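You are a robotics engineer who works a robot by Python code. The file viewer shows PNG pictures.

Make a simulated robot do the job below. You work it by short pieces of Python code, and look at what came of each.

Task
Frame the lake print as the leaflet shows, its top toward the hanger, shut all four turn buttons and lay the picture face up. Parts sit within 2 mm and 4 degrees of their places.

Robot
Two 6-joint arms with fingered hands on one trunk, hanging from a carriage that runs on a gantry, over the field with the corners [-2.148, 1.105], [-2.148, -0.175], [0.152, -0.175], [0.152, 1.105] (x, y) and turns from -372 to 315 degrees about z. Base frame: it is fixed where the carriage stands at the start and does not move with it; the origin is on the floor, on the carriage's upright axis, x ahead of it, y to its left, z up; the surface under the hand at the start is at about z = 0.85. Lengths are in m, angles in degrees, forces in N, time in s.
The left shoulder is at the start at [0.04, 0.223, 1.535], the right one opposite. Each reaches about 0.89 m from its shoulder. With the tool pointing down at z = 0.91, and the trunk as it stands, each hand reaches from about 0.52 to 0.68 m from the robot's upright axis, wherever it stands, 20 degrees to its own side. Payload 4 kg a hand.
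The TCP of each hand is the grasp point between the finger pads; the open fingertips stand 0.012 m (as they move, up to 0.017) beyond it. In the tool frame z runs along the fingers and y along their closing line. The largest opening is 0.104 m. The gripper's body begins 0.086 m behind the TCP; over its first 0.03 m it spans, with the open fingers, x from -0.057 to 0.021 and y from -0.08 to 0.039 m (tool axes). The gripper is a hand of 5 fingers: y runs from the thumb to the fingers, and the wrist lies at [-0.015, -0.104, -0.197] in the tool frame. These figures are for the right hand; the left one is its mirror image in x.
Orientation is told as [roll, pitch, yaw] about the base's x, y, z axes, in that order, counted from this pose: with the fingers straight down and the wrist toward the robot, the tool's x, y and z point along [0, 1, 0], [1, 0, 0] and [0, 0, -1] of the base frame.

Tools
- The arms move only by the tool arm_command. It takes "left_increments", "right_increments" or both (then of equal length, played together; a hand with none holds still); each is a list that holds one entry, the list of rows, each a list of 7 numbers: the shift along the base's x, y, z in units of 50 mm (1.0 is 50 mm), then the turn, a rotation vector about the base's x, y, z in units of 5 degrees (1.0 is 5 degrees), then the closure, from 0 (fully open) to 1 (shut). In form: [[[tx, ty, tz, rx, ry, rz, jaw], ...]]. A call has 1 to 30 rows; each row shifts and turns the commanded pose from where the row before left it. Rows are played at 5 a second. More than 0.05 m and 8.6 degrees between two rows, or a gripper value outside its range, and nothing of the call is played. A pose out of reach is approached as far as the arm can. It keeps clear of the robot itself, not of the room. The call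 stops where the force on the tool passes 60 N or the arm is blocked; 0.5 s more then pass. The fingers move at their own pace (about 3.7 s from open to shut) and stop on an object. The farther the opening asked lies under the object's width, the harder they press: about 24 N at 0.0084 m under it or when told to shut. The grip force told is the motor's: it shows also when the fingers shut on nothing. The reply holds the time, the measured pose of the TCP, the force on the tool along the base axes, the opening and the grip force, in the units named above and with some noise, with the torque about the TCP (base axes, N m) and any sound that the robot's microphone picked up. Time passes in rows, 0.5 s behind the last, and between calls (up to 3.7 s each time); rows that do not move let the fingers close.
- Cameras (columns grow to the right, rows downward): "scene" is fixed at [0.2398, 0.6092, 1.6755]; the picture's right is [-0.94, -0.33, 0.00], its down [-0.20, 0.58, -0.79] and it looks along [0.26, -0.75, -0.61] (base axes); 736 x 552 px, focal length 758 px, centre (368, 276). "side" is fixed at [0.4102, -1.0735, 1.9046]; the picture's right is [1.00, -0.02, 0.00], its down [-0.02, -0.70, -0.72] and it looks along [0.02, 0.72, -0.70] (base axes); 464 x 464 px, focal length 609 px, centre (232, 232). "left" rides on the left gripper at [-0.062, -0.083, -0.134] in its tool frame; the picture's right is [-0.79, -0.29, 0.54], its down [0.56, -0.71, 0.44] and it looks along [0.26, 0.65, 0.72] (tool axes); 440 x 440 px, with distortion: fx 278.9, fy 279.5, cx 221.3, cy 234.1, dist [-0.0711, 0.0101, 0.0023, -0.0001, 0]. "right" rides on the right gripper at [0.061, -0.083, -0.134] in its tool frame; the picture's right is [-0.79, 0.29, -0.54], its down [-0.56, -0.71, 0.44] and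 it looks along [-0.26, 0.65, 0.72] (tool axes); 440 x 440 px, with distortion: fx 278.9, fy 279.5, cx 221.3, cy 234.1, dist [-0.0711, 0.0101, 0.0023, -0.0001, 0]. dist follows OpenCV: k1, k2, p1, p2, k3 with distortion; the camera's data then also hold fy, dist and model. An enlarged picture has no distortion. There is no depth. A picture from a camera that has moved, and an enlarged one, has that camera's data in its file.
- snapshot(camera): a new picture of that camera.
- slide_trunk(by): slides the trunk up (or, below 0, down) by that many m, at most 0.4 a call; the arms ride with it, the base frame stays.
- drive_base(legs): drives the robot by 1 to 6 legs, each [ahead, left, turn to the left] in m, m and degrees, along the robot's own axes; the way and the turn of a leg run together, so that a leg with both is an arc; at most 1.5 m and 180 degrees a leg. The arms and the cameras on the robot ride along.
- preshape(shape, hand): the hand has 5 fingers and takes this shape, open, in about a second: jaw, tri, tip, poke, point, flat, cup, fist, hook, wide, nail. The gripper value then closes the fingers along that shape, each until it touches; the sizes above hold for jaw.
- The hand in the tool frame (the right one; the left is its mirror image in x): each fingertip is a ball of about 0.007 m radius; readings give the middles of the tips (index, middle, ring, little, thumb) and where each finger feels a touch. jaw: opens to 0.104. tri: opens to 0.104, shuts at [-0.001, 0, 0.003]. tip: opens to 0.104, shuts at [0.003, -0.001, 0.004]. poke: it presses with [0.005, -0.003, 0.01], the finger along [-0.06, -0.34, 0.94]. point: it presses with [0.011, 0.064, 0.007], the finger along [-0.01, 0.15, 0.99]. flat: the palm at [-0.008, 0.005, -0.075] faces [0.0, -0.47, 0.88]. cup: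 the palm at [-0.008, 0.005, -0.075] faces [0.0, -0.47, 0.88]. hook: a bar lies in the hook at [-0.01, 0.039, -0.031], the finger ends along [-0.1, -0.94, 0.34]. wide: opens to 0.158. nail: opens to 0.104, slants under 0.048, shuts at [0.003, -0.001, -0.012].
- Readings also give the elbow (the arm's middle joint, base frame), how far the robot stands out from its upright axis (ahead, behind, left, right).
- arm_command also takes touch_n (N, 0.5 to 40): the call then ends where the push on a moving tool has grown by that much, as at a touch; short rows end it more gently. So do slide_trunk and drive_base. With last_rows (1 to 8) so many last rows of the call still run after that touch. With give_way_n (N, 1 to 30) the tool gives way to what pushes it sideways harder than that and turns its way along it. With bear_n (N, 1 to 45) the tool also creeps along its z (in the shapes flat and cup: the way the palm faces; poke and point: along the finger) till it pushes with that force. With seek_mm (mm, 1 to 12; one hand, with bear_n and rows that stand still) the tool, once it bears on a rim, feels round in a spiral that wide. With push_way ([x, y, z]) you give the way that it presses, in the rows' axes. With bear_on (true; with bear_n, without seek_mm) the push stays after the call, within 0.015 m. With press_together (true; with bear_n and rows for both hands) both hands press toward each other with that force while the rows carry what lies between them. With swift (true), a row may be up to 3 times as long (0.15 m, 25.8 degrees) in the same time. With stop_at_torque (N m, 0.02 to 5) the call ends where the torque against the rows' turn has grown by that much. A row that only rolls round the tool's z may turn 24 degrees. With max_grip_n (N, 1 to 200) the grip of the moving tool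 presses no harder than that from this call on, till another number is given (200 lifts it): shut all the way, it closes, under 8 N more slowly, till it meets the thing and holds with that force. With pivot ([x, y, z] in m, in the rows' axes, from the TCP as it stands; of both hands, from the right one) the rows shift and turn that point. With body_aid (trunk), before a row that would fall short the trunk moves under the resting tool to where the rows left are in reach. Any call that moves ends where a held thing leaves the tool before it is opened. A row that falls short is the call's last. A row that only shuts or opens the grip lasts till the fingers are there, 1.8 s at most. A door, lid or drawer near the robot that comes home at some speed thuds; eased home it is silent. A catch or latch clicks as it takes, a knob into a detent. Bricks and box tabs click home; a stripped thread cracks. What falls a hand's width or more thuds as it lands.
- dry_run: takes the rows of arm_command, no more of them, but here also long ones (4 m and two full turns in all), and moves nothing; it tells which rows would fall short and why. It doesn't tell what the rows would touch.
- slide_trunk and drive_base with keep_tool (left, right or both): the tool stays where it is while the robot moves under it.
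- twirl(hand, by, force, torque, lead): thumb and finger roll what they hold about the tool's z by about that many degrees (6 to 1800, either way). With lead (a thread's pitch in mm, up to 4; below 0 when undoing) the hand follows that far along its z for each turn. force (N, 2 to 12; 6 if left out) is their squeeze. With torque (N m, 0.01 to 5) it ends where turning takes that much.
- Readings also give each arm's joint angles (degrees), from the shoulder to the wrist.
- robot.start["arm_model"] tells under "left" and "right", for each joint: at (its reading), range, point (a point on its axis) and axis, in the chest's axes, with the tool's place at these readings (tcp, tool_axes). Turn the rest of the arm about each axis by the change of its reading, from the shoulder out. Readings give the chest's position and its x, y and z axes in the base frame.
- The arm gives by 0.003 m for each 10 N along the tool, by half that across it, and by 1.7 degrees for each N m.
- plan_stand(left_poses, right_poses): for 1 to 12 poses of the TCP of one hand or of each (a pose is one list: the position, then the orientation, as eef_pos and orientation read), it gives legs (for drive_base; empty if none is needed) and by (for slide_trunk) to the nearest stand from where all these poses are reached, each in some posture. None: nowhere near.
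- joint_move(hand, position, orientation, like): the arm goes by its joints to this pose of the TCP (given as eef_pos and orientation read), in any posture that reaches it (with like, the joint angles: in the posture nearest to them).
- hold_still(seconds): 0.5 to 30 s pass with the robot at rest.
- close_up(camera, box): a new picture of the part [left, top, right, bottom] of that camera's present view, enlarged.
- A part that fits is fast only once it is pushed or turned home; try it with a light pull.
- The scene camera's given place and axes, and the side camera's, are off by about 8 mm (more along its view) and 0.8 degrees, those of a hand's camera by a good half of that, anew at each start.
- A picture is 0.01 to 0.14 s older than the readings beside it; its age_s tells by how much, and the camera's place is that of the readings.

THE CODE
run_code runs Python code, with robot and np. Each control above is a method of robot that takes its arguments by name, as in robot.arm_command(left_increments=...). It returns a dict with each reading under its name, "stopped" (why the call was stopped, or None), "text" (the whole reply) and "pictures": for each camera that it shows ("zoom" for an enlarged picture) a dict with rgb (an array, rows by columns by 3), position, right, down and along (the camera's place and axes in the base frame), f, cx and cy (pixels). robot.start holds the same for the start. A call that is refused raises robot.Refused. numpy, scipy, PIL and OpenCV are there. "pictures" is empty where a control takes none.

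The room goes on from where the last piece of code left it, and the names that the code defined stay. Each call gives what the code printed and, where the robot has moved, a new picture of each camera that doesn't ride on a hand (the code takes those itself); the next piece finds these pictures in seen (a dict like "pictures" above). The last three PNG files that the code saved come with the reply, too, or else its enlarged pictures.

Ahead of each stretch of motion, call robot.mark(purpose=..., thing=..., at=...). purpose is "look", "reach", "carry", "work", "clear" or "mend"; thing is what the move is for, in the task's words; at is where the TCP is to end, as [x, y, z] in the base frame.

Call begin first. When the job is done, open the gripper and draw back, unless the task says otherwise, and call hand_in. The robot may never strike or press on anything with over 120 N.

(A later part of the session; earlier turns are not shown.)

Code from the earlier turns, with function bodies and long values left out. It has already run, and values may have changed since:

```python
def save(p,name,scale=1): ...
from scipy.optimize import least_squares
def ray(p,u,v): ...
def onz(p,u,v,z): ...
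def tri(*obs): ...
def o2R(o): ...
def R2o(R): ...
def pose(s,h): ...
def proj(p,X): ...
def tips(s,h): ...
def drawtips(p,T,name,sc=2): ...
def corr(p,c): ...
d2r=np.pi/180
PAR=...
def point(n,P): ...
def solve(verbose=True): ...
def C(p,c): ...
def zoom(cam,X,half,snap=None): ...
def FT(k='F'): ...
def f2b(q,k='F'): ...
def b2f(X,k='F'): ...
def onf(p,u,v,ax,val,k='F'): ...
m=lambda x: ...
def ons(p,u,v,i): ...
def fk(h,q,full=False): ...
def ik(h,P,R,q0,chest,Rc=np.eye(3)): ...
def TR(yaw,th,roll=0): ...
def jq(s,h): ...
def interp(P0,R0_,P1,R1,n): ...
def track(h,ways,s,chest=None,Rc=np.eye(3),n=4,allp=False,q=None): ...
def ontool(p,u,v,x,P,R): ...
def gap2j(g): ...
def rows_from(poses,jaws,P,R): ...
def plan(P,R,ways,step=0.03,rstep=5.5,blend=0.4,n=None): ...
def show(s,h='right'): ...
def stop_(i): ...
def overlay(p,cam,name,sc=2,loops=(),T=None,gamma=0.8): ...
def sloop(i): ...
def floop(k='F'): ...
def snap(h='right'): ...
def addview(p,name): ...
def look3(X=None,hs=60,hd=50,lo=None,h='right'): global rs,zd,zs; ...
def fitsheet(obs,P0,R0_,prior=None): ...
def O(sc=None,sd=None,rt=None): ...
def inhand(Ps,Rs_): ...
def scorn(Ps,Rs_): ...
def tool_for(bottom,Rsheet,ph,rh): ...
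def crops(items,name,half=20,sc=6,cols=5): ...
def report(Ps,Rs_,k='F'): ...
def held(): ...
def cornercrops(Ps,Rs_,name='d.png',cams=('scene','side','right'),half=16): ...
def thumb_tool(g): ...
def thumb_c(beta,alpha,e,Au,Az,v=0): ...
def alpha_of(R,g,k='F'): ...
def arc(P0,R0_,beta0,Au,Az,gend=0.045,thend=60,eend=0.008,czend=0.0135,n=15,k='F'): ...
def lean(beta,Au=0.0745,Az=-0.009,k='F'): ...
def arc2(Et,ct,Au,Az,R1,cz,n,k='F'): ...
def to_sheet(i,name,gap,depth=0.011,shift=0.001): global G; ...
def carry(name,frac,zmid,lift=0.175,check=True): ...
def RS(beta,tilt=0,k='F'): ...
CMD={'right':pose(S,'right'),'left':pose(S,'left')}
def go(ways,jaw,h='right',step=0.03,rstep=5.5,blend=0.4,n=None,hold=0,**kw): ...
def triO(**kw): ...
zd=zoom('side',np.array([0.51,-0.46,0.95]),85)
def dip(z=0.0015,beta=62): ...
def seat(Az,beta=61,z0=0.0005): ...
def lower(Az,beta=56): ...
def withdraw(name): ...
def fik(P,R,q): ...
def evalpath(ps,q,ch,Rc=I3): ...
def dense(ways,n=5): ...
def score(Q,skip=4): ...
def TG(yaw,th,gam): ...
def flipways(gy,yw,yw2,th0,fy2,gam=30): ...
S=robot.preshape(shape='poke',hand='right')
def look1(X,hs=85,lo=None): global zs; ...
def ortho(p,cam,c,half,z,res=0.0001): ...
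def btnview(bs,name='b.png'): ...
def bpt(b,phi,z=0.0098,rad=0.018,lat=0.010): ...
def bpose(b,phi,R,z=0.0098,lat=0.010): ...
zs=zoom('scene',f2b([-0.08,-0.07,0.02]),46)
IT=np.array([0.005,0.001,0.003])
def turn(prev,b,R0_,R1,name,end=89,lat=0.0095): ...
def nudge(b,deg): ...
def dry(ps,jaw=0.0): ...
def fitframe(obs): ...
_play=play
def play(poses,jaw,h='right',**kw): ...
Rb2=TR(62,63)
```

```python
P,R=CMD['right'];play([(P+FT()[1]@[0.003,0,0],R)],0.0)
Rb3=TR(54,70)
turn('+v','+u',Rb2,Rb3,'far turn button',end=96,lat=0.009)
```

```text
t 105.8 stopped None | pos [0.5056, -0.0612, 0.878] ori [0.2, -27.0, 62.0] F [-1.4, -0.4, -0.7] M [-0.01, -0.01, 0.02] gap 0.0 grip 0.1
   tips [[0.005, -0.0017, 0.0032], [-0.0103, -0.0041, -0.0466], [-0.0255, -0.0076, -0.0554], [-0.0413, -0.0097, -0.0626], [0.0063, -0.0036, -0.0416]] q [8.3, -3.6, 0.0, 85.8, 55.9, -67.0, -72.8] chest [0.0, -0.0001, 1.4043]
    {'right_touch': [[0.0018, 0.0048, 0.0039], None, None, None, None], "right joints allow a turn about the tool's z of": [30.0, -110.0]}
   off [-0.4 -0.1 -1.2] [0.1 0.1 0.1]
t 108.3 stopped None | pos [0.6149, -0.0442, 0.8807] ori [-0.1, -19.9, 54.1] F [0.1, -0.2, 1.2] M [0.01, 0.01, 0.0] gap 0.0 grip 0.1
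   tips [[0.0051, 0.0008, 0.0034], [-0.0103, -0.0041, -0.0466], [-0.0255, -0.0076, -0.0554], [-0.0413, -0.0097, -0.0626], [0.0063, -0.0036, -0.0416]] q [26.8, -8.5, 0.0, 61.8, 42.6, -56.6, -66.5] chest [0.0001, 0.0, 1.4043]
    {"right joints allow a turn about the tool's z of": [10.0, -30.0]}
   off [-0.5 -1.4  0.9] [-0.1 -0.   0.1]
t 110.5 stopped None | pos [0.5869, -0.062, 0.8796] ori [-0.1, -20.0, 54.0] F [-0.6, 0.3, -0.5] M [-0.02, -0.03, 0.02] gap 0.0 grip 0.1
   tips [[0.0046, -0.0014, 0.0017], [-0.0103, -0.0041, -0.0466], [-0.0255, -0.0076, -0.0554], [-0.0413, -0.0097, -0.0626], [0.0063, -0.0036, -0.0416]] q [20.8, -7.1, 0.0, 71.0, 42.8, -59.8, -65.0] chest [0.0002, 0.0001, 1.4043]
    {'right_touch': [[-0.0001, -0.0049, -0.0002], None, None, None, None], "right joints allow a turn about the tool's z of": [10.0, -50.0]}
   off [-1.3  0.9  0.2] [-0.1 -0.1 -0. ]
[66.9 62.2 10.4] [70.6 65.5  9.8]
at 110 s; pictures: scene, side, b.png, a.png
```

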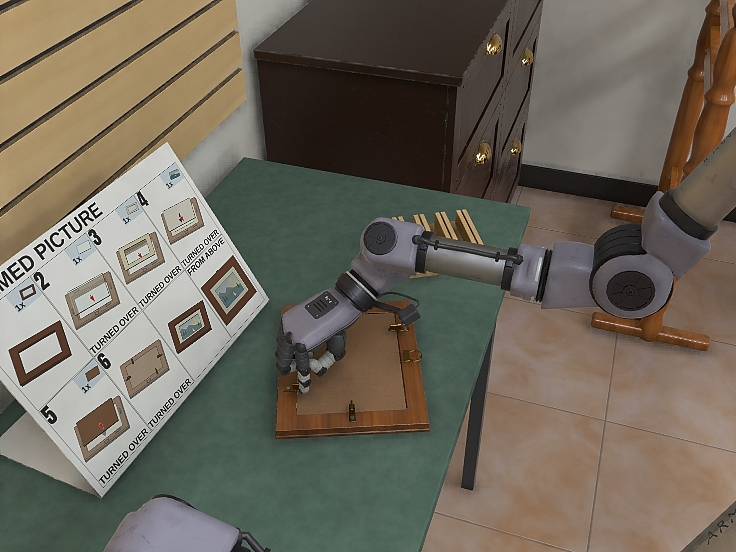

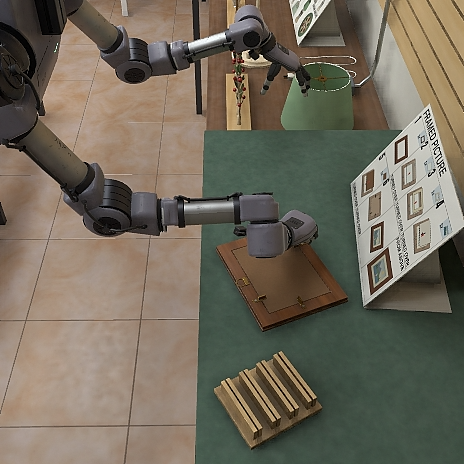

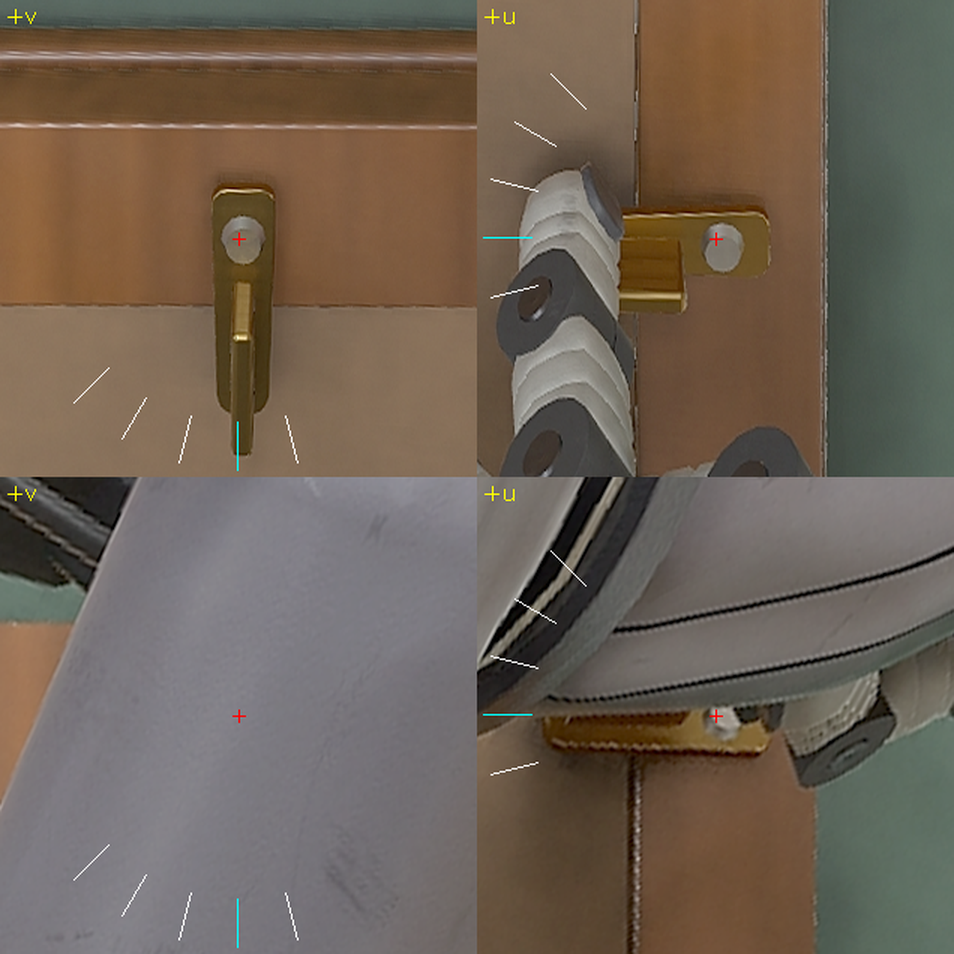

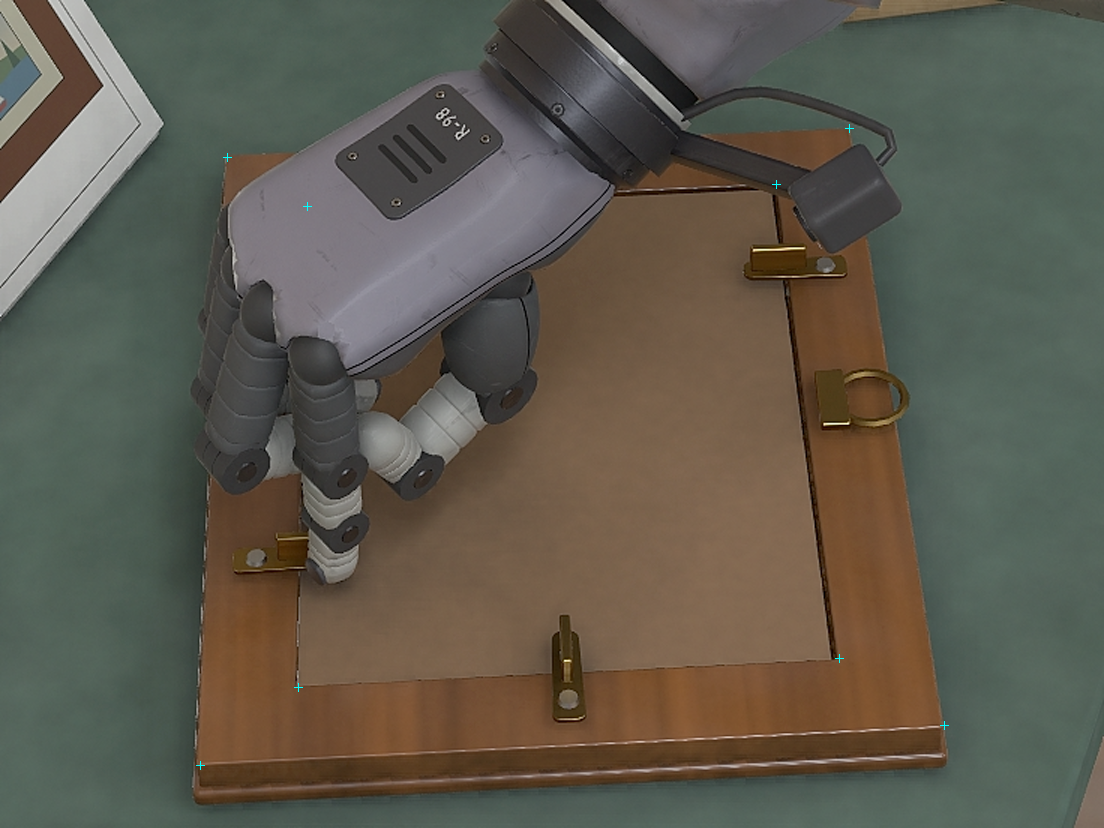

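```python
fitframe(O({'Fo+-':(224,156),'Fi++':(299,685),'Fo++':(197,765),'Fi-+':(836,659),'Fo-+':(943,726)}))
Rd=TR(48,80)
dp=lambda u,z,v=0.0:(f2b([u,v,z])-Rd@IT,Rd)
ways=[dp(0.117,0.028),dp(0.117,-0.005),dp(-0.018,-0.005),dp(-0.018,0.06)]+flipways(-0.225,23,8,20,-0.19,30)
ps=ways[:4]+dense(ways[3:],2)[1:]
print(len(ps),dry(ps))
Q=evalpath(dense([CMD['right']]+ps,2),jq(S,'right'),np.array(S['chest position']));print(np.round(Q[::2]))
```

```text
frame [ 0.5457 -0.143 ] 22.751212710451394 moved [0.5 0.1] res [ 0.8  0.5 -1.7  0.9  0.6 -0.1  0.7 -0.7 -0.3 -0.5]
24 every row is in reach
[[  21.   -7.   71.   43.  -60.  -65.]
 [  36.   -6.   54.   32.  -58.  -55.]
 [  39.   -6.   43.   36.  -52.  -61.]
 [  11.   -1.   85.   36.  -66.  -54.]
 [  11.   -1.   97.   33.  -75.  -47.]
 [ -14.   23.  108.   83.  -46.  -59.]
 [ -26.   35.   86.  154.  -59. -113.]
 [ -19.   29.   71.  154.  -73. -120.]
 [  -9.   25.   50.  153.  -90. -128.]
 [  -7.   24.   49.  151.  -89. -127.]
 [  -4.   22.   48.  150.  -88. -126.]
 [ -15.   28.   74.  150.  -68. -115.]
 [ -22.   34.   93.  148.  -51. -104.]
 [ -23.   37.  105.  136.  -38.  -86.]
 [ -22.   37.  117.  109.  -32.  -55.]
 [ -16.   29.  122.   78.  -43.  -24.]
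 [  -6.   22.  122.   63.  -60.   -9.]
 [   6.   13.  117.   51.  -79.   -1.]
 [  18.    5.  108.   42.  -94.    2.]
 [   6.    9.  123.   41.  -91.   11.]
 [  -7.   15.  135.   39.  -84.   21.]
 [   8.    7.  120.   34.  -99.   20.]
 [  22.    2.   99.   29. -106.   19.]
 [  29.    0.   76.   26.  -93.   12.]
 [  45.   -0.   36.   26.  -73.    3.]]
at 110 s; pictures: scene, side
```

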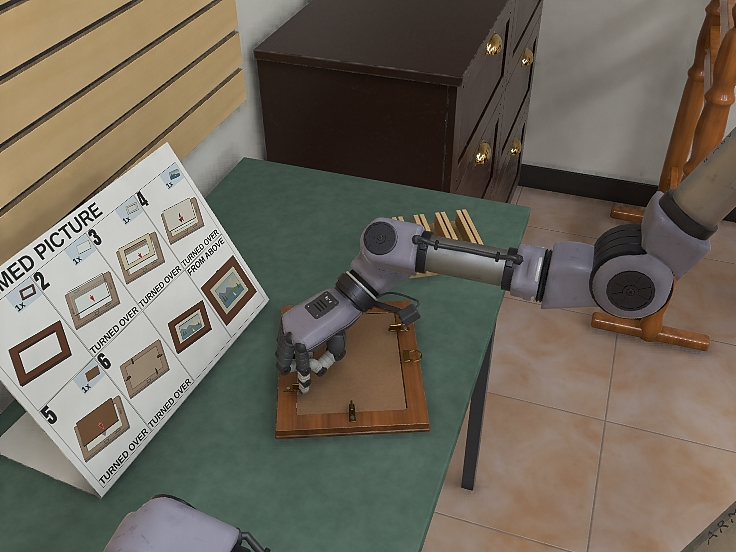

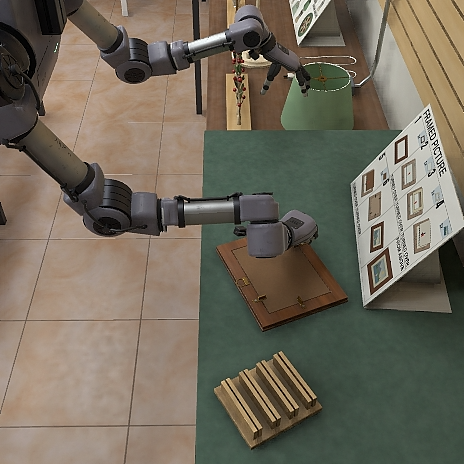

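```python
robot.mark(purpose='reach',thing='picture frame',at=list(dp(0.117,-0.005)[0]))
go([bpose('+u',76,Rb3,0.029),dp(0.117,0.027,0.003),dp(0.117,-0.005)],0.0,step=0.018,blend=0.25)
robot.mark(purpose='work',thing='picture frame',at=list(dp(-0.017,-0.005)[0]))
go([dp(0.035,-0.005)],0.0,step=0.011)
print(m(b2f(tips(S,'right'))[0]))
PAR['F'][:2]=f2b([-0.075,0,0])[:2]
look1(f2b([0,0,0]),95)
```

```text
t 112.8 stopped None | pos [0.657, -0.1028, 0.8659] ori [0.0, -9.9, 48.1] F [0.0, 0.0, -0.4] M [-0.02, 0.01, -0.02] gap 0.0 grip 0.1
   tips [[0.0048, 0.0, 0.0027], [-0.0103, -0.0041, -0.0466], [-0.0255, -0.0076, -0.0554], [-0.0413, -0.0097, -0.0626], [0.0063, -0.0036, -0.0416]] q [38.9, -5.4, 0.0, 42.7, 35.8, -51.8, -60.9] chest [0.0002, 0.0, 1.4043]
    {"right joints allow a turn about the tool's z of": [50.0, -10.0]}
   off [ 0.7 -0.6  1. ] [-0.1  0.1  0.1]
t 115.3 stopped None | pos [0.5812, -0.1336, 0.8646] ori [0.0, -9.9, 48.1] F [1.3, 0.0, 0.6] M [-0.01, -0.04, -0.03] gap 0.0 grip 0.0
   tips [[0.0051, -0.0014, 0.0027], [-0.0103, -0.0041, -0.0466], [-0.0255, -0.0076, -0.0554], [-0.0413, -0.0097, -0.0626], [0.0063, -0.0036, -0.0416]] q [20.4, -3.3, 0.0, 72.6, 33.9, -62.6, -55.4] chest [0.0004, 0.0001, 1.4043]
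    {'right_touch': [[0.0075, -0.0059, -0.0002], None, None, None, None], "right joints allow a turn about the tool's z of": [30.0, -50.0]}
   off [ 0.6  0.3 -0.3] [-0.1  0.1  0.1]
[33.4 -0.9 -5.4]
at 116 s; pictures: scene, side, a.png
```

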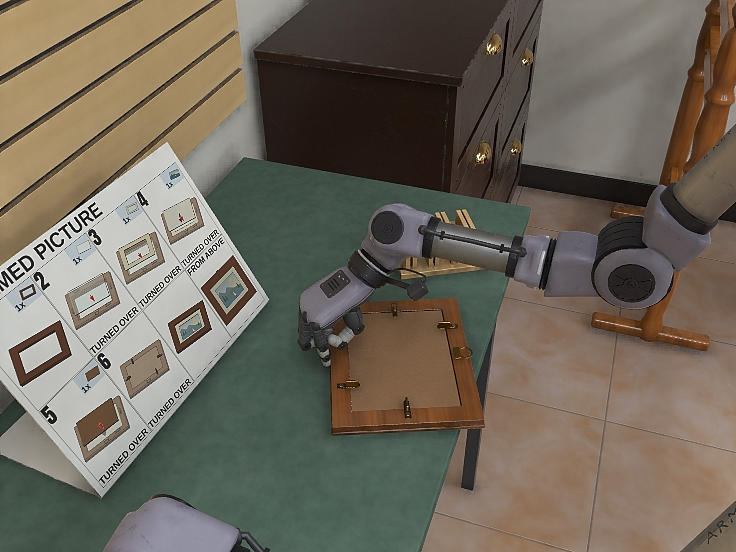

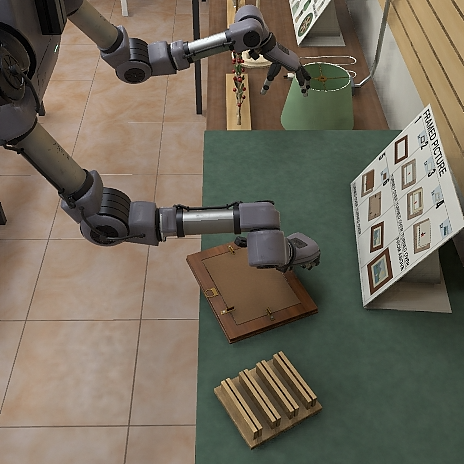

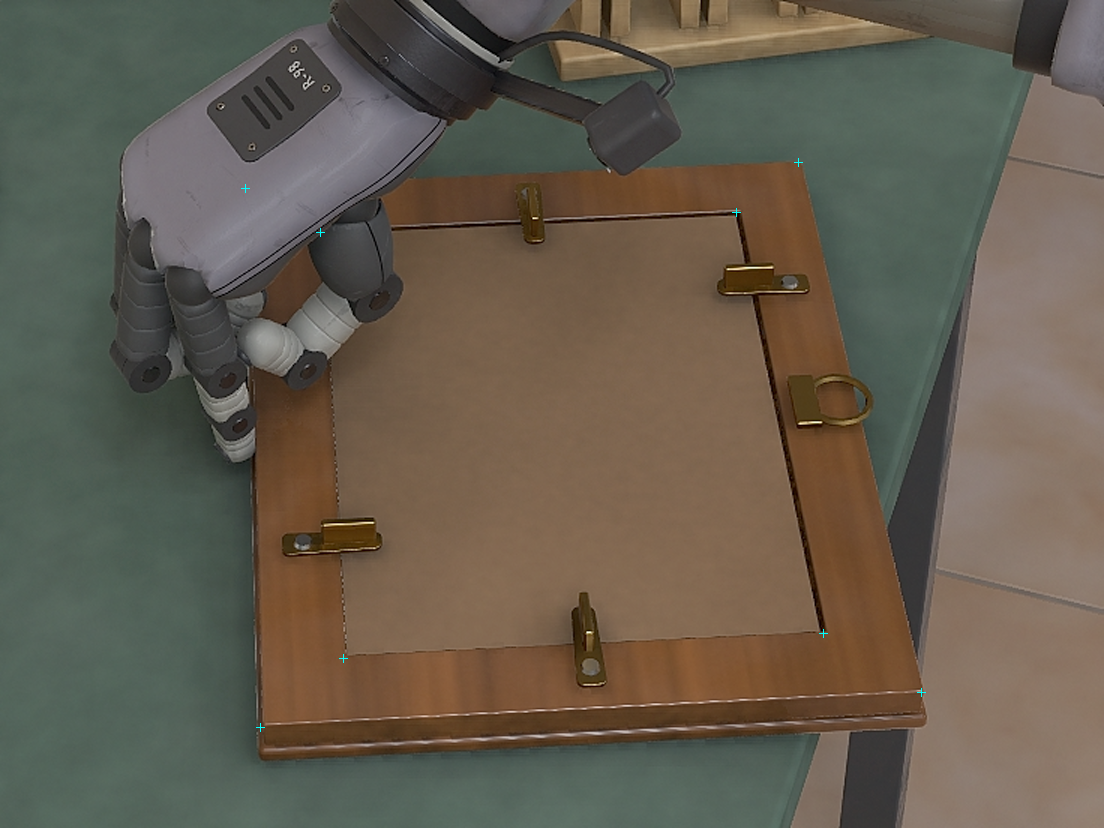

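```python
P,R=CMD['right'];go([(P+FT()[1]@[-0.056,0,0],R)],0.0,step=0.011)
PAR['F'][:2]=f2b([-0.056,0,0])[:2]
look3(hs=95,hd=85,X=f2b([0,0,0]),lo=[floop()])
```

```text
t 117.8 stopped None | pos [0.5304, -0.1535, 0.8652] ori [0.0, -9.9, 48.1] F [1.3, 0.0, 0.2] M [-0.01, -0.03, -0.03] gap 0.0 grip 0.1
   tips [[0.0061, 0.0002, 0.0039], [-0.0103, -0.0041, -0.0466], [-0.0255, -0.0076, -0.0554], [-0.0413, -0.0097, -0.0626], [0.0063, -0.0036, -0.0416]] q [10.7, -1.0, 0.0, 85.9, 35.3, -66.0, -53.8] chest [0.0004, -0.0001, 1.4043]
    {'right_touch': [[0.0081, -0.003, 0.0031], None, None, None, None], "right joints allow a turn about the tool's z of": [40.0, -110.0]}
   off [1.3 2.  0.4] [-0.1  0.1  0.1]
at 118 s; pictures: scene, side, a.png, b.png, c.png
```

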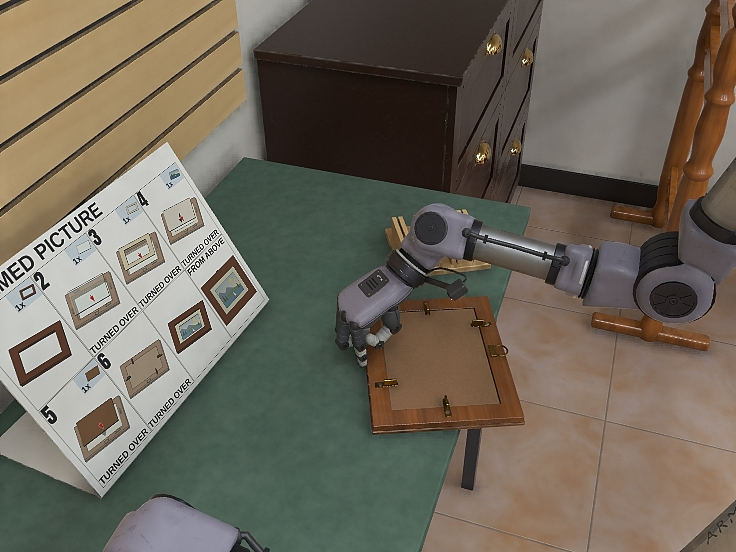

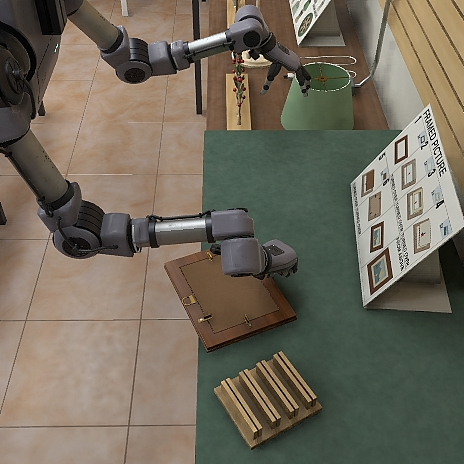

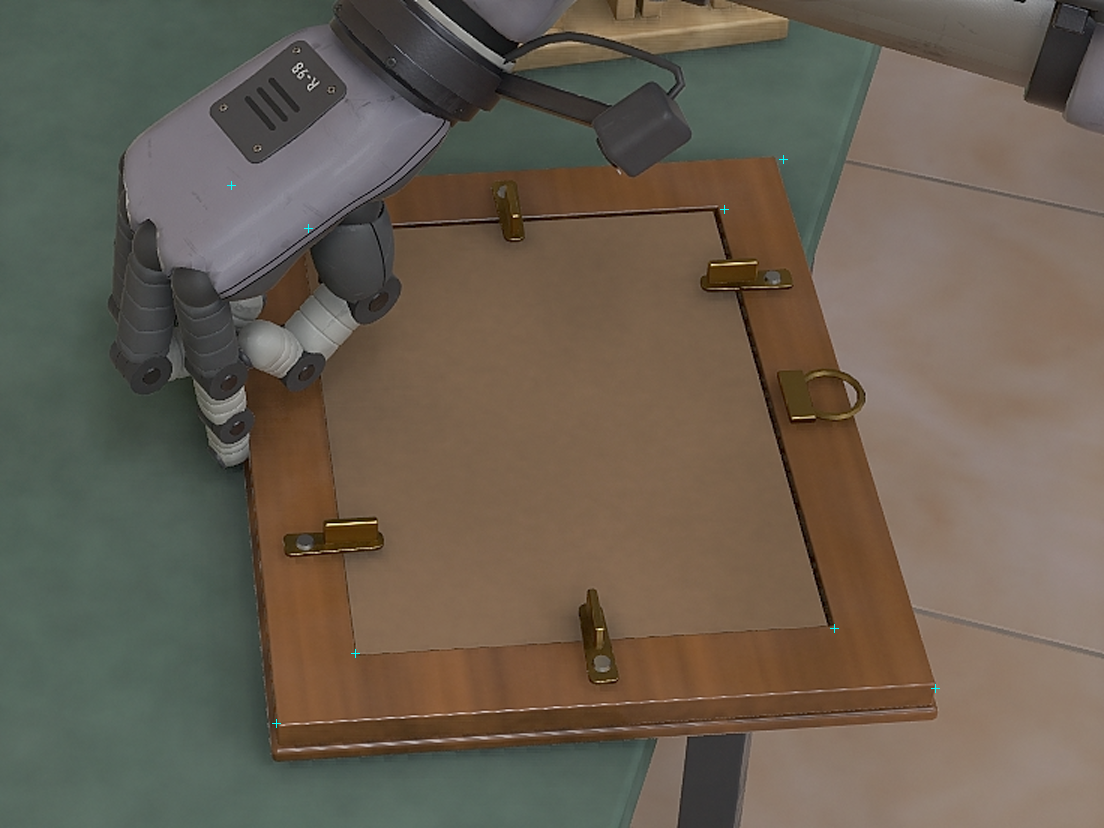

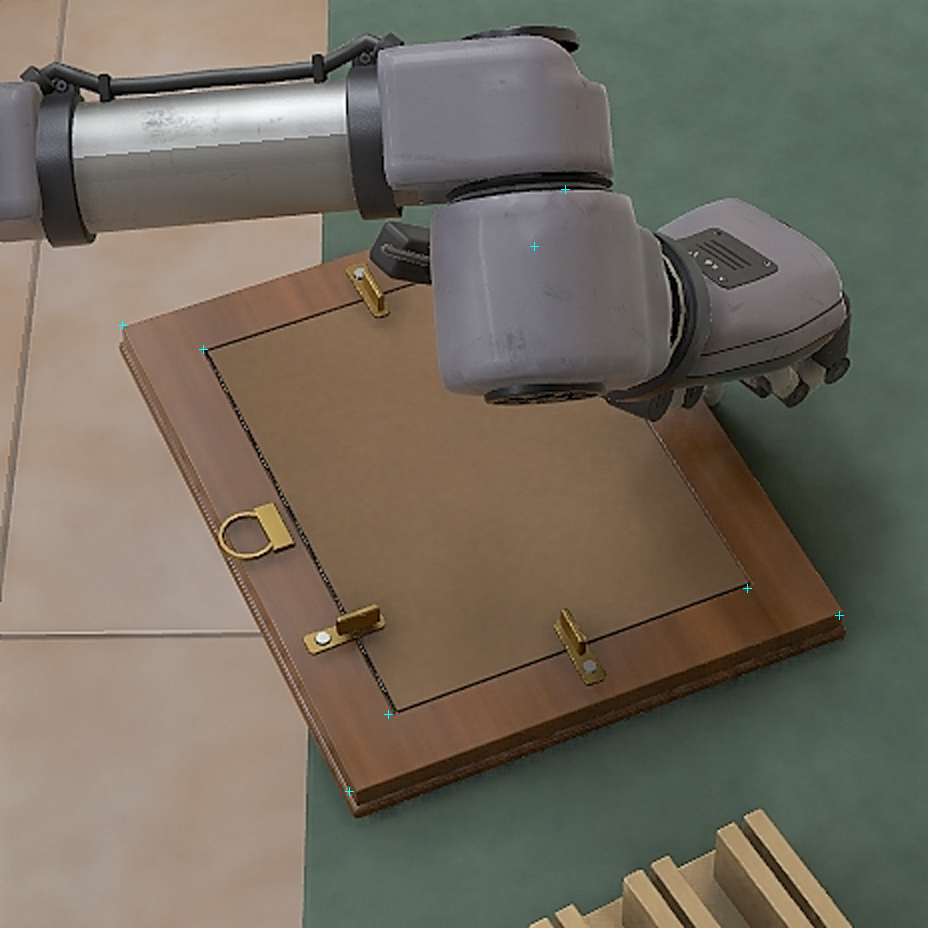

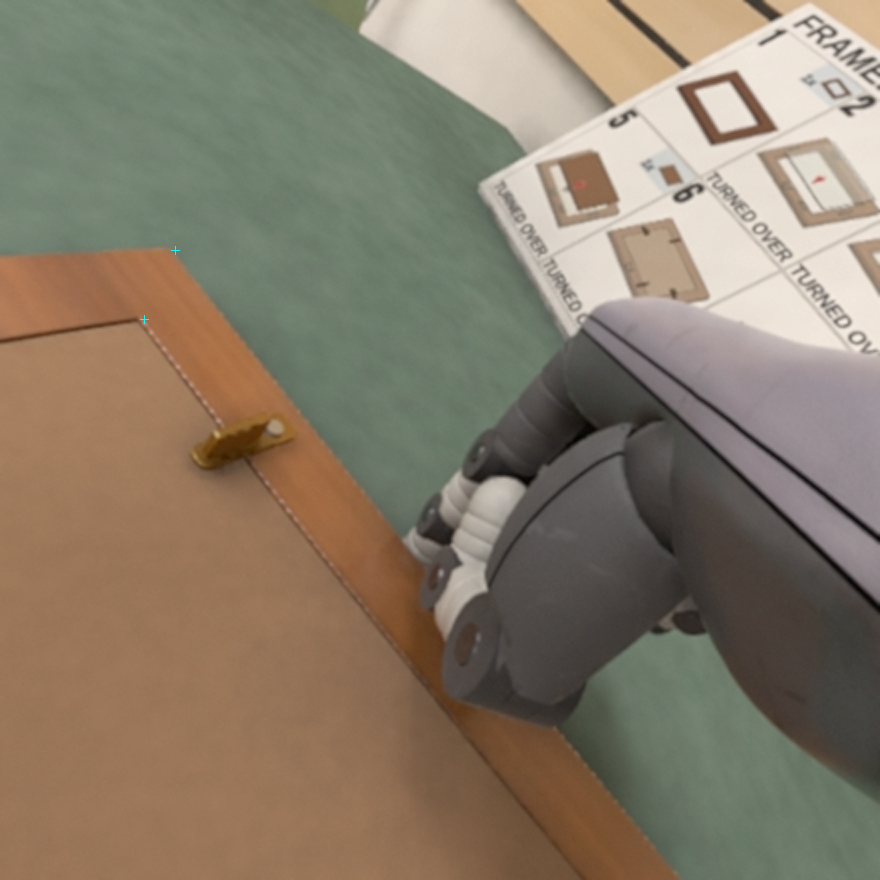

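```python
fitframe(O({'Fo--':(775,156),'Fi--':(718,207),'Fi++':(355,654),'Fo++':(276,724),'Fi-+':(833,626),'Fo-+':(935,685)},{'Fo-+':(122,329),'Fi-+':(204,350),'Fi--':(395,715),'Fo--':(357,792),'Fi+-':(752,585),'Fo+-':(844,610)}))
fy=PAR['F'][2]/d2r;ZT=PAR['Fd'][0]-0.016
print('table edge',onz(C(zd,'side'),323/2,250/2,ZT),onz(C(zd,'side'),306/2,800/2,ZT),onz(C(zs,'scene'),657/1.5,740/1.5,ZT))
def spheres(g):
    g=g*1000;s=(34-0.42*g)*d2r;t=np.array([0,-(8.5+0.485*g),3]);f=7.5+0.49*g;k=(g-22)/82
    L=[('th',t,8),('thIP',t+21.5*np.array([0,-np.sin(s),-np.cos(s)]),9),('thMCP',[0,-35-0.07*g,-49.5],11),('thB',[0,-27,-85],17),('heel',[-5,-55,-122],20),('heel2',[-35,-50,-122],20),('flange',[-15,-65,-145],40),('wrist',[-15,-104,-197],60),('cam',[70,-92,-150],24),
       ('ix',[6.3+0.045*g,f,4],7),('md',[-10,f,4],7),('rg',[-26-0.05*g,f,0],7),('lt',[-45-0.09*g,f+1,-12],7),('ixD',[7.5,f+8.5-14*k,-9.4-2.5*k],7.5),('mdD',[-10,f+16.5-10*k,-5.6-7*k],7.5),('rgD',[-28,f+9.3-12*k,-12-3*k],7.5),('ltD',[-48,f+8-14*k,-23.7],7),
       ('ixP',[9,34.4+9*k,-35],8.5),('mdP',[-10,45.8+16*k,-32-7*k],8.5),('ltP',[-49,30+8*k,-43],8),('palmL',[-45,15,-82],16),('knuckle',[-10,28,-85],13)]
    return [n for n,_,_ in L],np.array([p for _,p,_ in L],float)/1000,np.array([r for *_,r in L])/1000
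def boxd(X,lo,hi):
    d=np.maximum(np.array(lo)-X,X-np.array(hi));return np.linalg.norm(np.maximum(d,0),axis=1)+np.minimum(d.max(1),0)
LN=np.cross(np.array([0.7626,0.1815,0.852])-[0.7242,-0.2414,0.852],np.array([0.8764,-0.255,1.1187])-[0.7242,-0.2414,0.852]);LN/=-np.linalg.norm(LN)*np.sign(LN[0])
def clear(P,R,g,frame=True):
    nm,c,r=spheres(g);X=P+c@R.T;o={}
    D={'table':boxd(X,[0.363,-0.66,0.75],[1,0.44,ZT])-r,'leaflet':(X-[0.7242,-0.2414,0.852])@LN-r}
    if frame: D['frame']=boxd(b2f(X),[-0.105,-0.13,-0.016],[0.105,0.13,0.003])-r;D['tab']=boxd(b2f(X),[-0.083,-0.060,0],[-0.064,-0.057,0.011])-r
    return {k:(nm[d.argmin()],int(round(1000*d.min()))) for k,d in D.items()}
Rq=TG(fy,18,30);Gq=f2b([-0.0845,0.004,-0.0065])
Rm=interp(Gq,Rd,Gq,Rq,5)
wA=[(CMD['right'][0]+FT()[1]@[0.004,0,0.035],Rd),(f2b([-0.01,0,0.075]),Rm[1][1])]
wB=[(f2b([-0.125,-0.012,0.06]),Rm[3][1]),(f2b([-0.137,-0.018,-0.004]),Rq),(Gq,Rq)]
for p,r_ in plan(*CMD['right'],wA,0.025,5)[1:]: print(np.round(p,3),clear(p,r_,0.03))
print('open',clear(*wA[-1],0.104))
psB=plan(*wA[-1],wB,0.02,4,blend=0.5)
for i,(p,r_) in enumerate(psB): print(np.round(p,3),clear(p,r_,max(0.044,0.104-0.0052*i)))
Q=evalpath(dense([CMD['right']]+wA,3)+psB,jq(S,'right'),np.array(S['chest position']));print(np.round(Q))
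```

```text
frame [ 0.4261 -0.1935] 23.378341059132985 moved [1.3 0.2] res [ 0.4  0.5 -0.4 -0.  -0.2  0.4  0.4  0.5 -0.2 -0.3 -0.1 -0.6  0.3 -0.5  0.1  0.7  0.  -0.3 -0.  -0.2 -0.1 -0.  -0.1  0.9]
table edge [ 0.3634 -0.0557  0.8511] [ 0.3626 -0.3459  0.8511] [ 0.3589 -0.0794  0.8511]
[ 0.531 -0.154  0.888] {'table': ('th', 22), 'leaflet': ('lt', 149), 'frame': ('th', 3), 'tab': ('flange', 134)}
[ 0.522 -0.158  0.904] {'table': ('th', 37), 'leaflet': ('lt', 165), 'frame': ('th', 18), 'tab': ('thMCP', 132)}
[ 0.501 -0.166  0.912] {'table': ('th', 43), 'leaflet': ('lt', 187), 'frame': ('th', 24), 'tab': ('thMCP', 114)}
[ 0.48  -0.174  0.919] {'table': ('th', 49), 'leaflet': ('lt', 209), 'frame': ('th', 30), 'tab': ('thMCP', 98)}
[ 0.459 -0.182  0.927] {'table': ('th', 55), 'leaflet': ('lt', 232), 'frame': ('th', 36), 'tab': ('thIP', 84)}
[ 0.438 -0.19   0.934] {'table': ('th', 61), 'leaflet': ('lt', 254), 'frame': ('th', 42), 'tab': ('thIP', 73)}
[ 0.424 -0.195  0.94 ] {'table': ('th', 65), 'leaflet': ('lt', 269), 'frame': ('th', 46), 'tab': ('thIP', 69)}
[ 0.417 -0.197  0.942] {'table': ('th', 67), 'leaflet': ('lt', 276), 'frame': ('th', 48), 'tab': ('thIP', 68)}
open {'table': ('th', 46), 'leaflet': ('lt', 265), 'frame': ('th', 27), 'tab': ('th', 42)}
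[ 0.412 -0.2    0.941] {'table': ('th', 45), 'leaflet': ('lt', 270), 'frame': ('th', 26), 'tab': ('th', 40)}
[ 0.402 -0.206  0.94 ] {'table': ('th', 43), 'leaflet': ('lt', 279), 'frame': ('th', 24), 'tab': ('th', 39)}
[ 0.387 -0.214  0.938] {'table': ('th', 40), 'leaflet': ('lt', 293), 'frame': ('th', 21), 'tab': ('th', 38)}
[ 0.372 -0.223  0.935] {'table': ('th', 39), 'leaflet': ('lt', 307), 'frame': ('th', 18), 'tab': ('th', 38)}
[ 0.357 -0.231  0.933] {'table': ('th', 43), 'leaflet': ('lt', 320), 'frame': ('th', 15), 'tab': ('th', 42)}
[ 0.342 -0.24   0.931] {'table': ('th', 49), 'leaflet': ('lt', 333), 'frame': ('th', 18), 'tab': ('th', 49)}
[ 0.327 -0.248  0.928] {'table': ('th', 58), 'leaflet': ('lt', 346), 'frame': ('th', 26), 'tab': ('th', 58)}
[ 0.316 -0.255  0.92 ] {'table': ('th', 60), 'leaflet': ('lt', 351), 'frame': ('th', 31), 'tab': ('th', 64)}
[ 0.313 -0.258  0.902] {'table': ('th', 56), 'leaflet': ('lt', 346), 'frame': ('th', 30), 'tab': ('lt', 52)}
[ 0.31  -0.261  0.883] {'table': ('th', 55), 'leaflet': ('lt', 339), 'frame': ('th', 31), 'tab': ('lt', 36)}
[ 0.311 -0.261  0.867] {'table': ('lt', 39), 'leaflet': ('lt', 331), 'frame': ('rg', 17), 'tab': ('lt', 24)}
[ 0.32  -0.251  0.862] {'table': ('lt', 30), 'leaflet': ('lt', 321), 'frame': ('rg', 10), 'tab': ('lt', 10)}
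[ 0.334 -0.237  0.861] {'table': ('rg', 27), 'leaflet': ('lt', 310), 'frame': ('rg', 8), 'tab': ('lt', 2)}
[ 0.343 -0.228  0.861] {'table': ('th', 19), 'leaflet': ('lt', 303), 'frame': ('rg', 7), 'tab': ('lt', 5)}
[ 0.347 -0.223  0.861] {'table': ('th', 15), 'leaflet': ('lt', 299), 'frame': ('rg', 7), 'tab': ('lt', 7)}
[[  11.   -1.   86.   36.  -66.  -54.]
 [  11.   -1.   88.   35.  -68.  -53.]
 [  11.   -1.   90.   34.  -69.  -51.]
 [  11.   -1.   92.   34.  -71.  -50.]
 [   2.    6.  102.   48.  -66.  -50.]
 [  -7.   15.  109.   64.  -57.  -52.]
 [ -16.   25.  113.   84.  -45.  -60.]
 [ -17.   27.  112.   88.  -44.  -63.]
 [ -19.   30.  111.   98.  -41.  -70.]
 [ -21.   34.  108.  113.  -40.  -82.]
 [ -23.   37.  104.  128.  -41.  -95.]
 [ -24.   38.   99.  140.  -46. -105.]
 [ -25.   38.   94.  148.  -51. -113.]
 [ -25.   38.   89.  154.  -58. -118.]
 [ -24.   36.   82.  156.  -65. -121.]
 [ -19.   33.   72.  156.  -74. -123.]
 [ -14.   29.   60.  155.  -84. -125.]
 [  -8.   27.   47.  154.  -93. -127.]
 [  -5.   25.   43.  152.  -95. -128.]
 [  -3.   23.   44.  151.  -93. -128.]
 [  -3.   22.   44.  150.  -92. -128.]
 [  -2.   22.   44.  149.  -91. -128.]]
at 118 s; pictures: none, as the robot has not moved
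```

```python
Gq=f2b([-0.0855,0.003,-0.0068])
robot.mark(purpose='reach',thing='picture frame',at=list(Gq))
go(wA,0.0,step=0.025,rstep=5)
S=robot.preshape(shape='jaw',hand='right');show(S)
wB=[(f2b([-0.125,-0.004,0.06]),Rm[3][1]),(f2b([-0.134,0.001,-0.003]),Rq)]
go(wB,gap2j(0.046),step=0.02,rstep=4,blend=0.5)
print(m(b2f(tips(S,'right'))))
look3(hs=95,hd=85,X=f2b([-0.1,0,0]),lo=[floop()])
```

```text
t 119.9 stopped None | pos [0.4187, -0.1982, 0.9427] ori [5.3, -35.5, 44.9] F [-0.3, -0.6, 0.4] M [0.0, 0.0, 0.02] gap 0.0 grip 0.0
   tips [[0.0057, -0.0029, 0.002], [-0.0103, -0.0041, -0.0466], [-0.0255, -0.0076, -0.0554], [-0.0413, -0.0097, -0.0626], [0.0063, -0.0036, -0.0416]] q [-16.0, 25.3, 0.0, 112.8, 84.0, -45.1, -59.9] chest [0.0001, -0.0001, 1.4043]
    {"right joints allow a turn about the tool's z of": [80.0, -100.0]}
   off [ 1.7 -0.7  0.6] [ 0.2  0.1 -0.4]
t 120.8 stopped None | pos [0.4192, -0.1979, 0.9424] ori [5.4, -35.5, 44.9] F [0.5, -0.2, -0.3] M [-0.01, -0.01, 0.0] gap 0.0955 grip 0.0
   tips [[0.0116, 0.0557, 0.0038], [-0.0099, 0.0521, 0.0054], [-0.0292, 0.0523, 0.0018], [-0.0529, 0.0471, -0.0142], [0.0008, -0.0571, 0.0021]] q [-15.9, 25.2, 0.0, 112.6, 84.0, -45.3, -59.9] chest [0.0002, 0.0, 1.4043]
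t 124.5 stopped None | pos [0.3013, -0.2482, 0.8641] ori [30.2, -72.0, 23.4] F [-0.3, -0.4, 0.3] M [0.03, 0.02, 0.03] gap 0.0451 grip 0.0
   tips [[0.0076, 0.0301, 0.0039], [-0.0096, 0.0302, 0.0037], [-0.0288, 0.0315, -0.0001], [-0.0499, 0.031, -0.0115], [0.0001, -0.0307, 0.0041]] q [-8.3, 25.0, 0.0, 47.5, 153.2, -93.7, -128.2] chest [0.0002, -0.0001, 1.4043]
    {"right joints allow a turn about the tool's z of": [30.0, -60.0]}
   off [-1.5 -2.4 -0. ] [0.1 0.  0.2]
[[-127.4    7.9   25.7]
 [-119.3   -7.1   23.2]
 [-112.9  -25.6   22.5]
 [-112.3  -49.6   21.8]
 [-142.5    1.5  -33.3]]
at 124 s; pictures: scene, side, a.png, b.png, c.png
```

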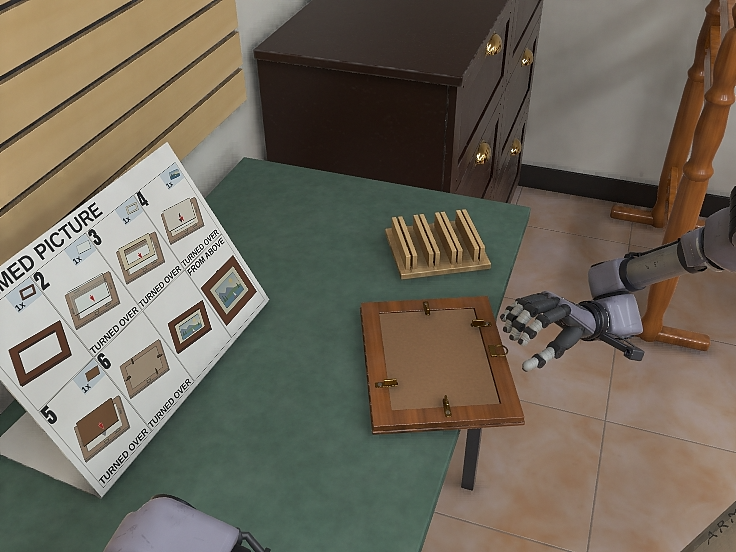

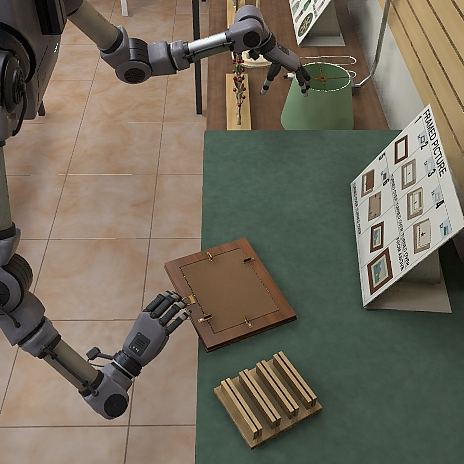

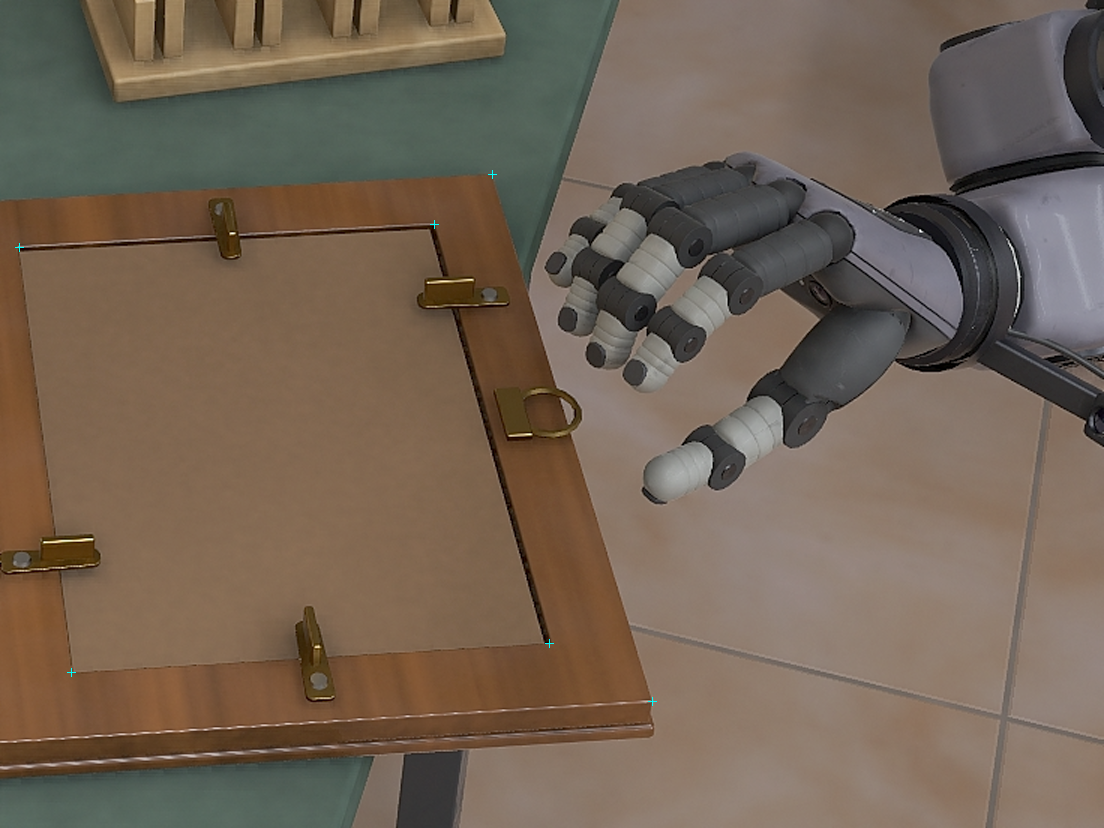

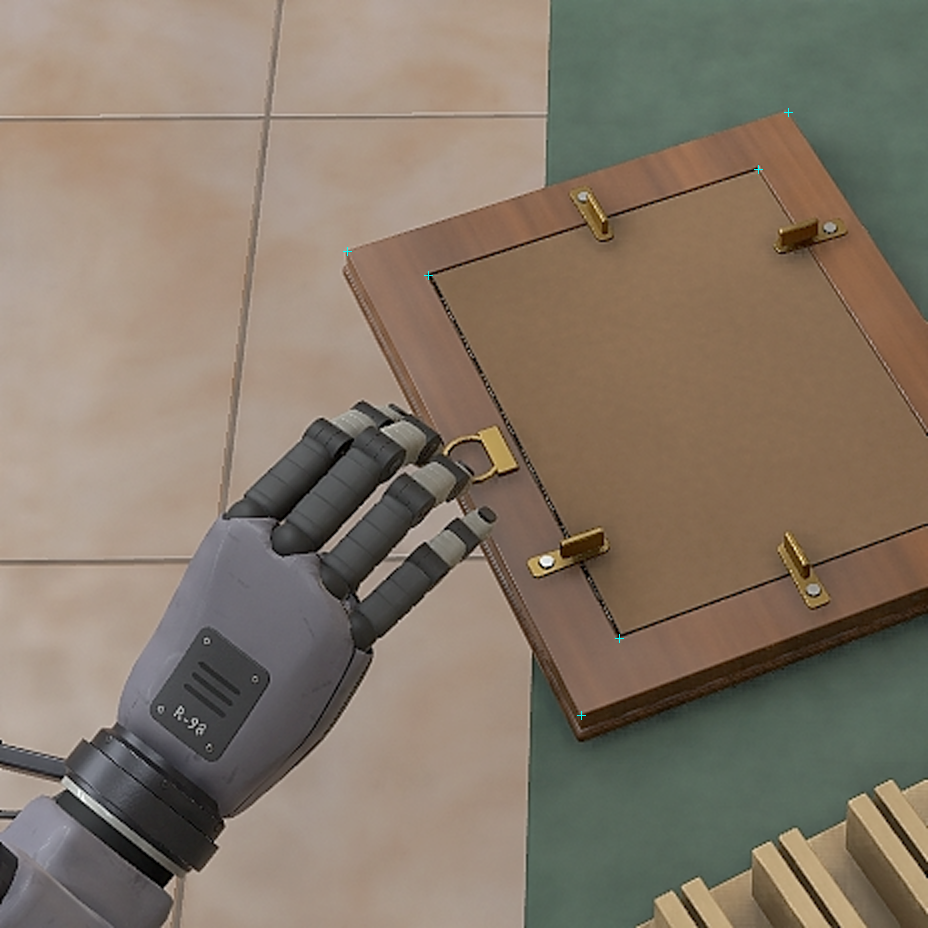

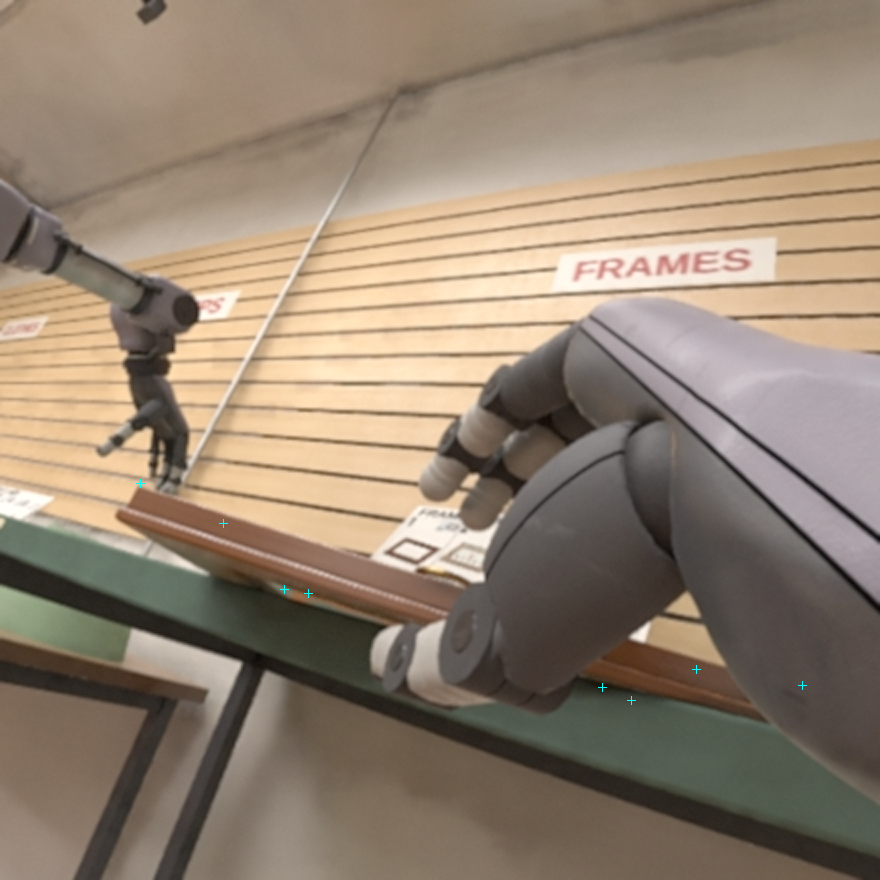

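```python
Gq=f2b([-0.0855,0.004,-0.0075])
go([(Gq,Rq)],gap2j(0.046),step=0.012)
print(m(b2f(tips(S,'right'))))
go([(Gq,Rq)],1.0,n=1,hold=4,max_grip_n=25)
print(m(b2f(tips(S,'right'))))
look3(hs=95,hd=85,X=f2b([-0.05,0,0]),lo=[floop()])
```

```text
t 126.3 stopped None | pos [0.3458, -0.2241, 0.861] ori [30.4, -71.9, 23.1] F [0.5, -0.5, 0.3] M [0.03, 0.0, -0.02] gap 0.0451 grip 0.1
   tips [[0.0076, 0.0301, 0.0039], [-0.0096, 0.0302, 0.0037], [-0.0288, 0.0315, -0.0001], [-0.0499, 0.031, -0.0115], [0.0001, -0.0307, 0.0041]] q [-1.8, 21.9, 0.0, 43.4, 149.3, -91.8, -127.6] chest [0.0002, 0.0, 1.4043]
    {"right joints allow a turn about the tool's z of": [80.0, -60.0]}
   off [-0.3 -0.3  1.4] [0.1 0.1 0.1]
[[-77.   12.3  22.6]
 [-68.9  -2.7  20.1]
 [-62.5 -21.2  19.3]
 [-61.9 -45.2  18.6]
 [-92.1   6.  -36.4]]
t 129.2 stopped None | pos [0.346, -0.224, 0.8599] ori [29.8, -72.4, 23.7] F [0.3, 1.8, 1.9] M [0.02, -0.29, -0.02] gap 0.0121 grip 23.9
   tips [[0.0075, 0.0145, 0.0043], [-0.0104, 0.0129, 0.0042], [-0.0275, 0.0148, 0.0004], [-0.0458, 0.0142, -0.0117], [-0.0008, -0.0149, 0.0035]] q [-1.3, 21.7, 0.0, 42.4, 149.2, -92.6, -128.2] chest [0.0003, 0.0001, 1.4043]
    {'left_mean force': [0.0, -0.02, 0.09], 'right_mean force': [0.07, 1.36, 1.78], 'right_touch': [[0.0051, 0.0096, 0.0038], [-0.0102, 0.0092, 0.0054], [-0.0284, 0.0103, 0.002], [-0.0471, 0.0102, -0.011], [0.0001, -0.0104, 0.0009]], "right joints allow a turn about the tool's z of": [80.0, -60.0]}
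   off [-0.1 -0.2  0.3] [ 0.1 -0.4  0.1]
[[-81.3  12.5   6.6]
 [-73.3  -3.1   2.4]
 [-67.7 -19.7   2.7]
 [-69.1 -41.6   2.5]
 [-86.9   4.9 -22.5]]
at 129 s; pictures: scene, side, a.png, b.png, c.png
```

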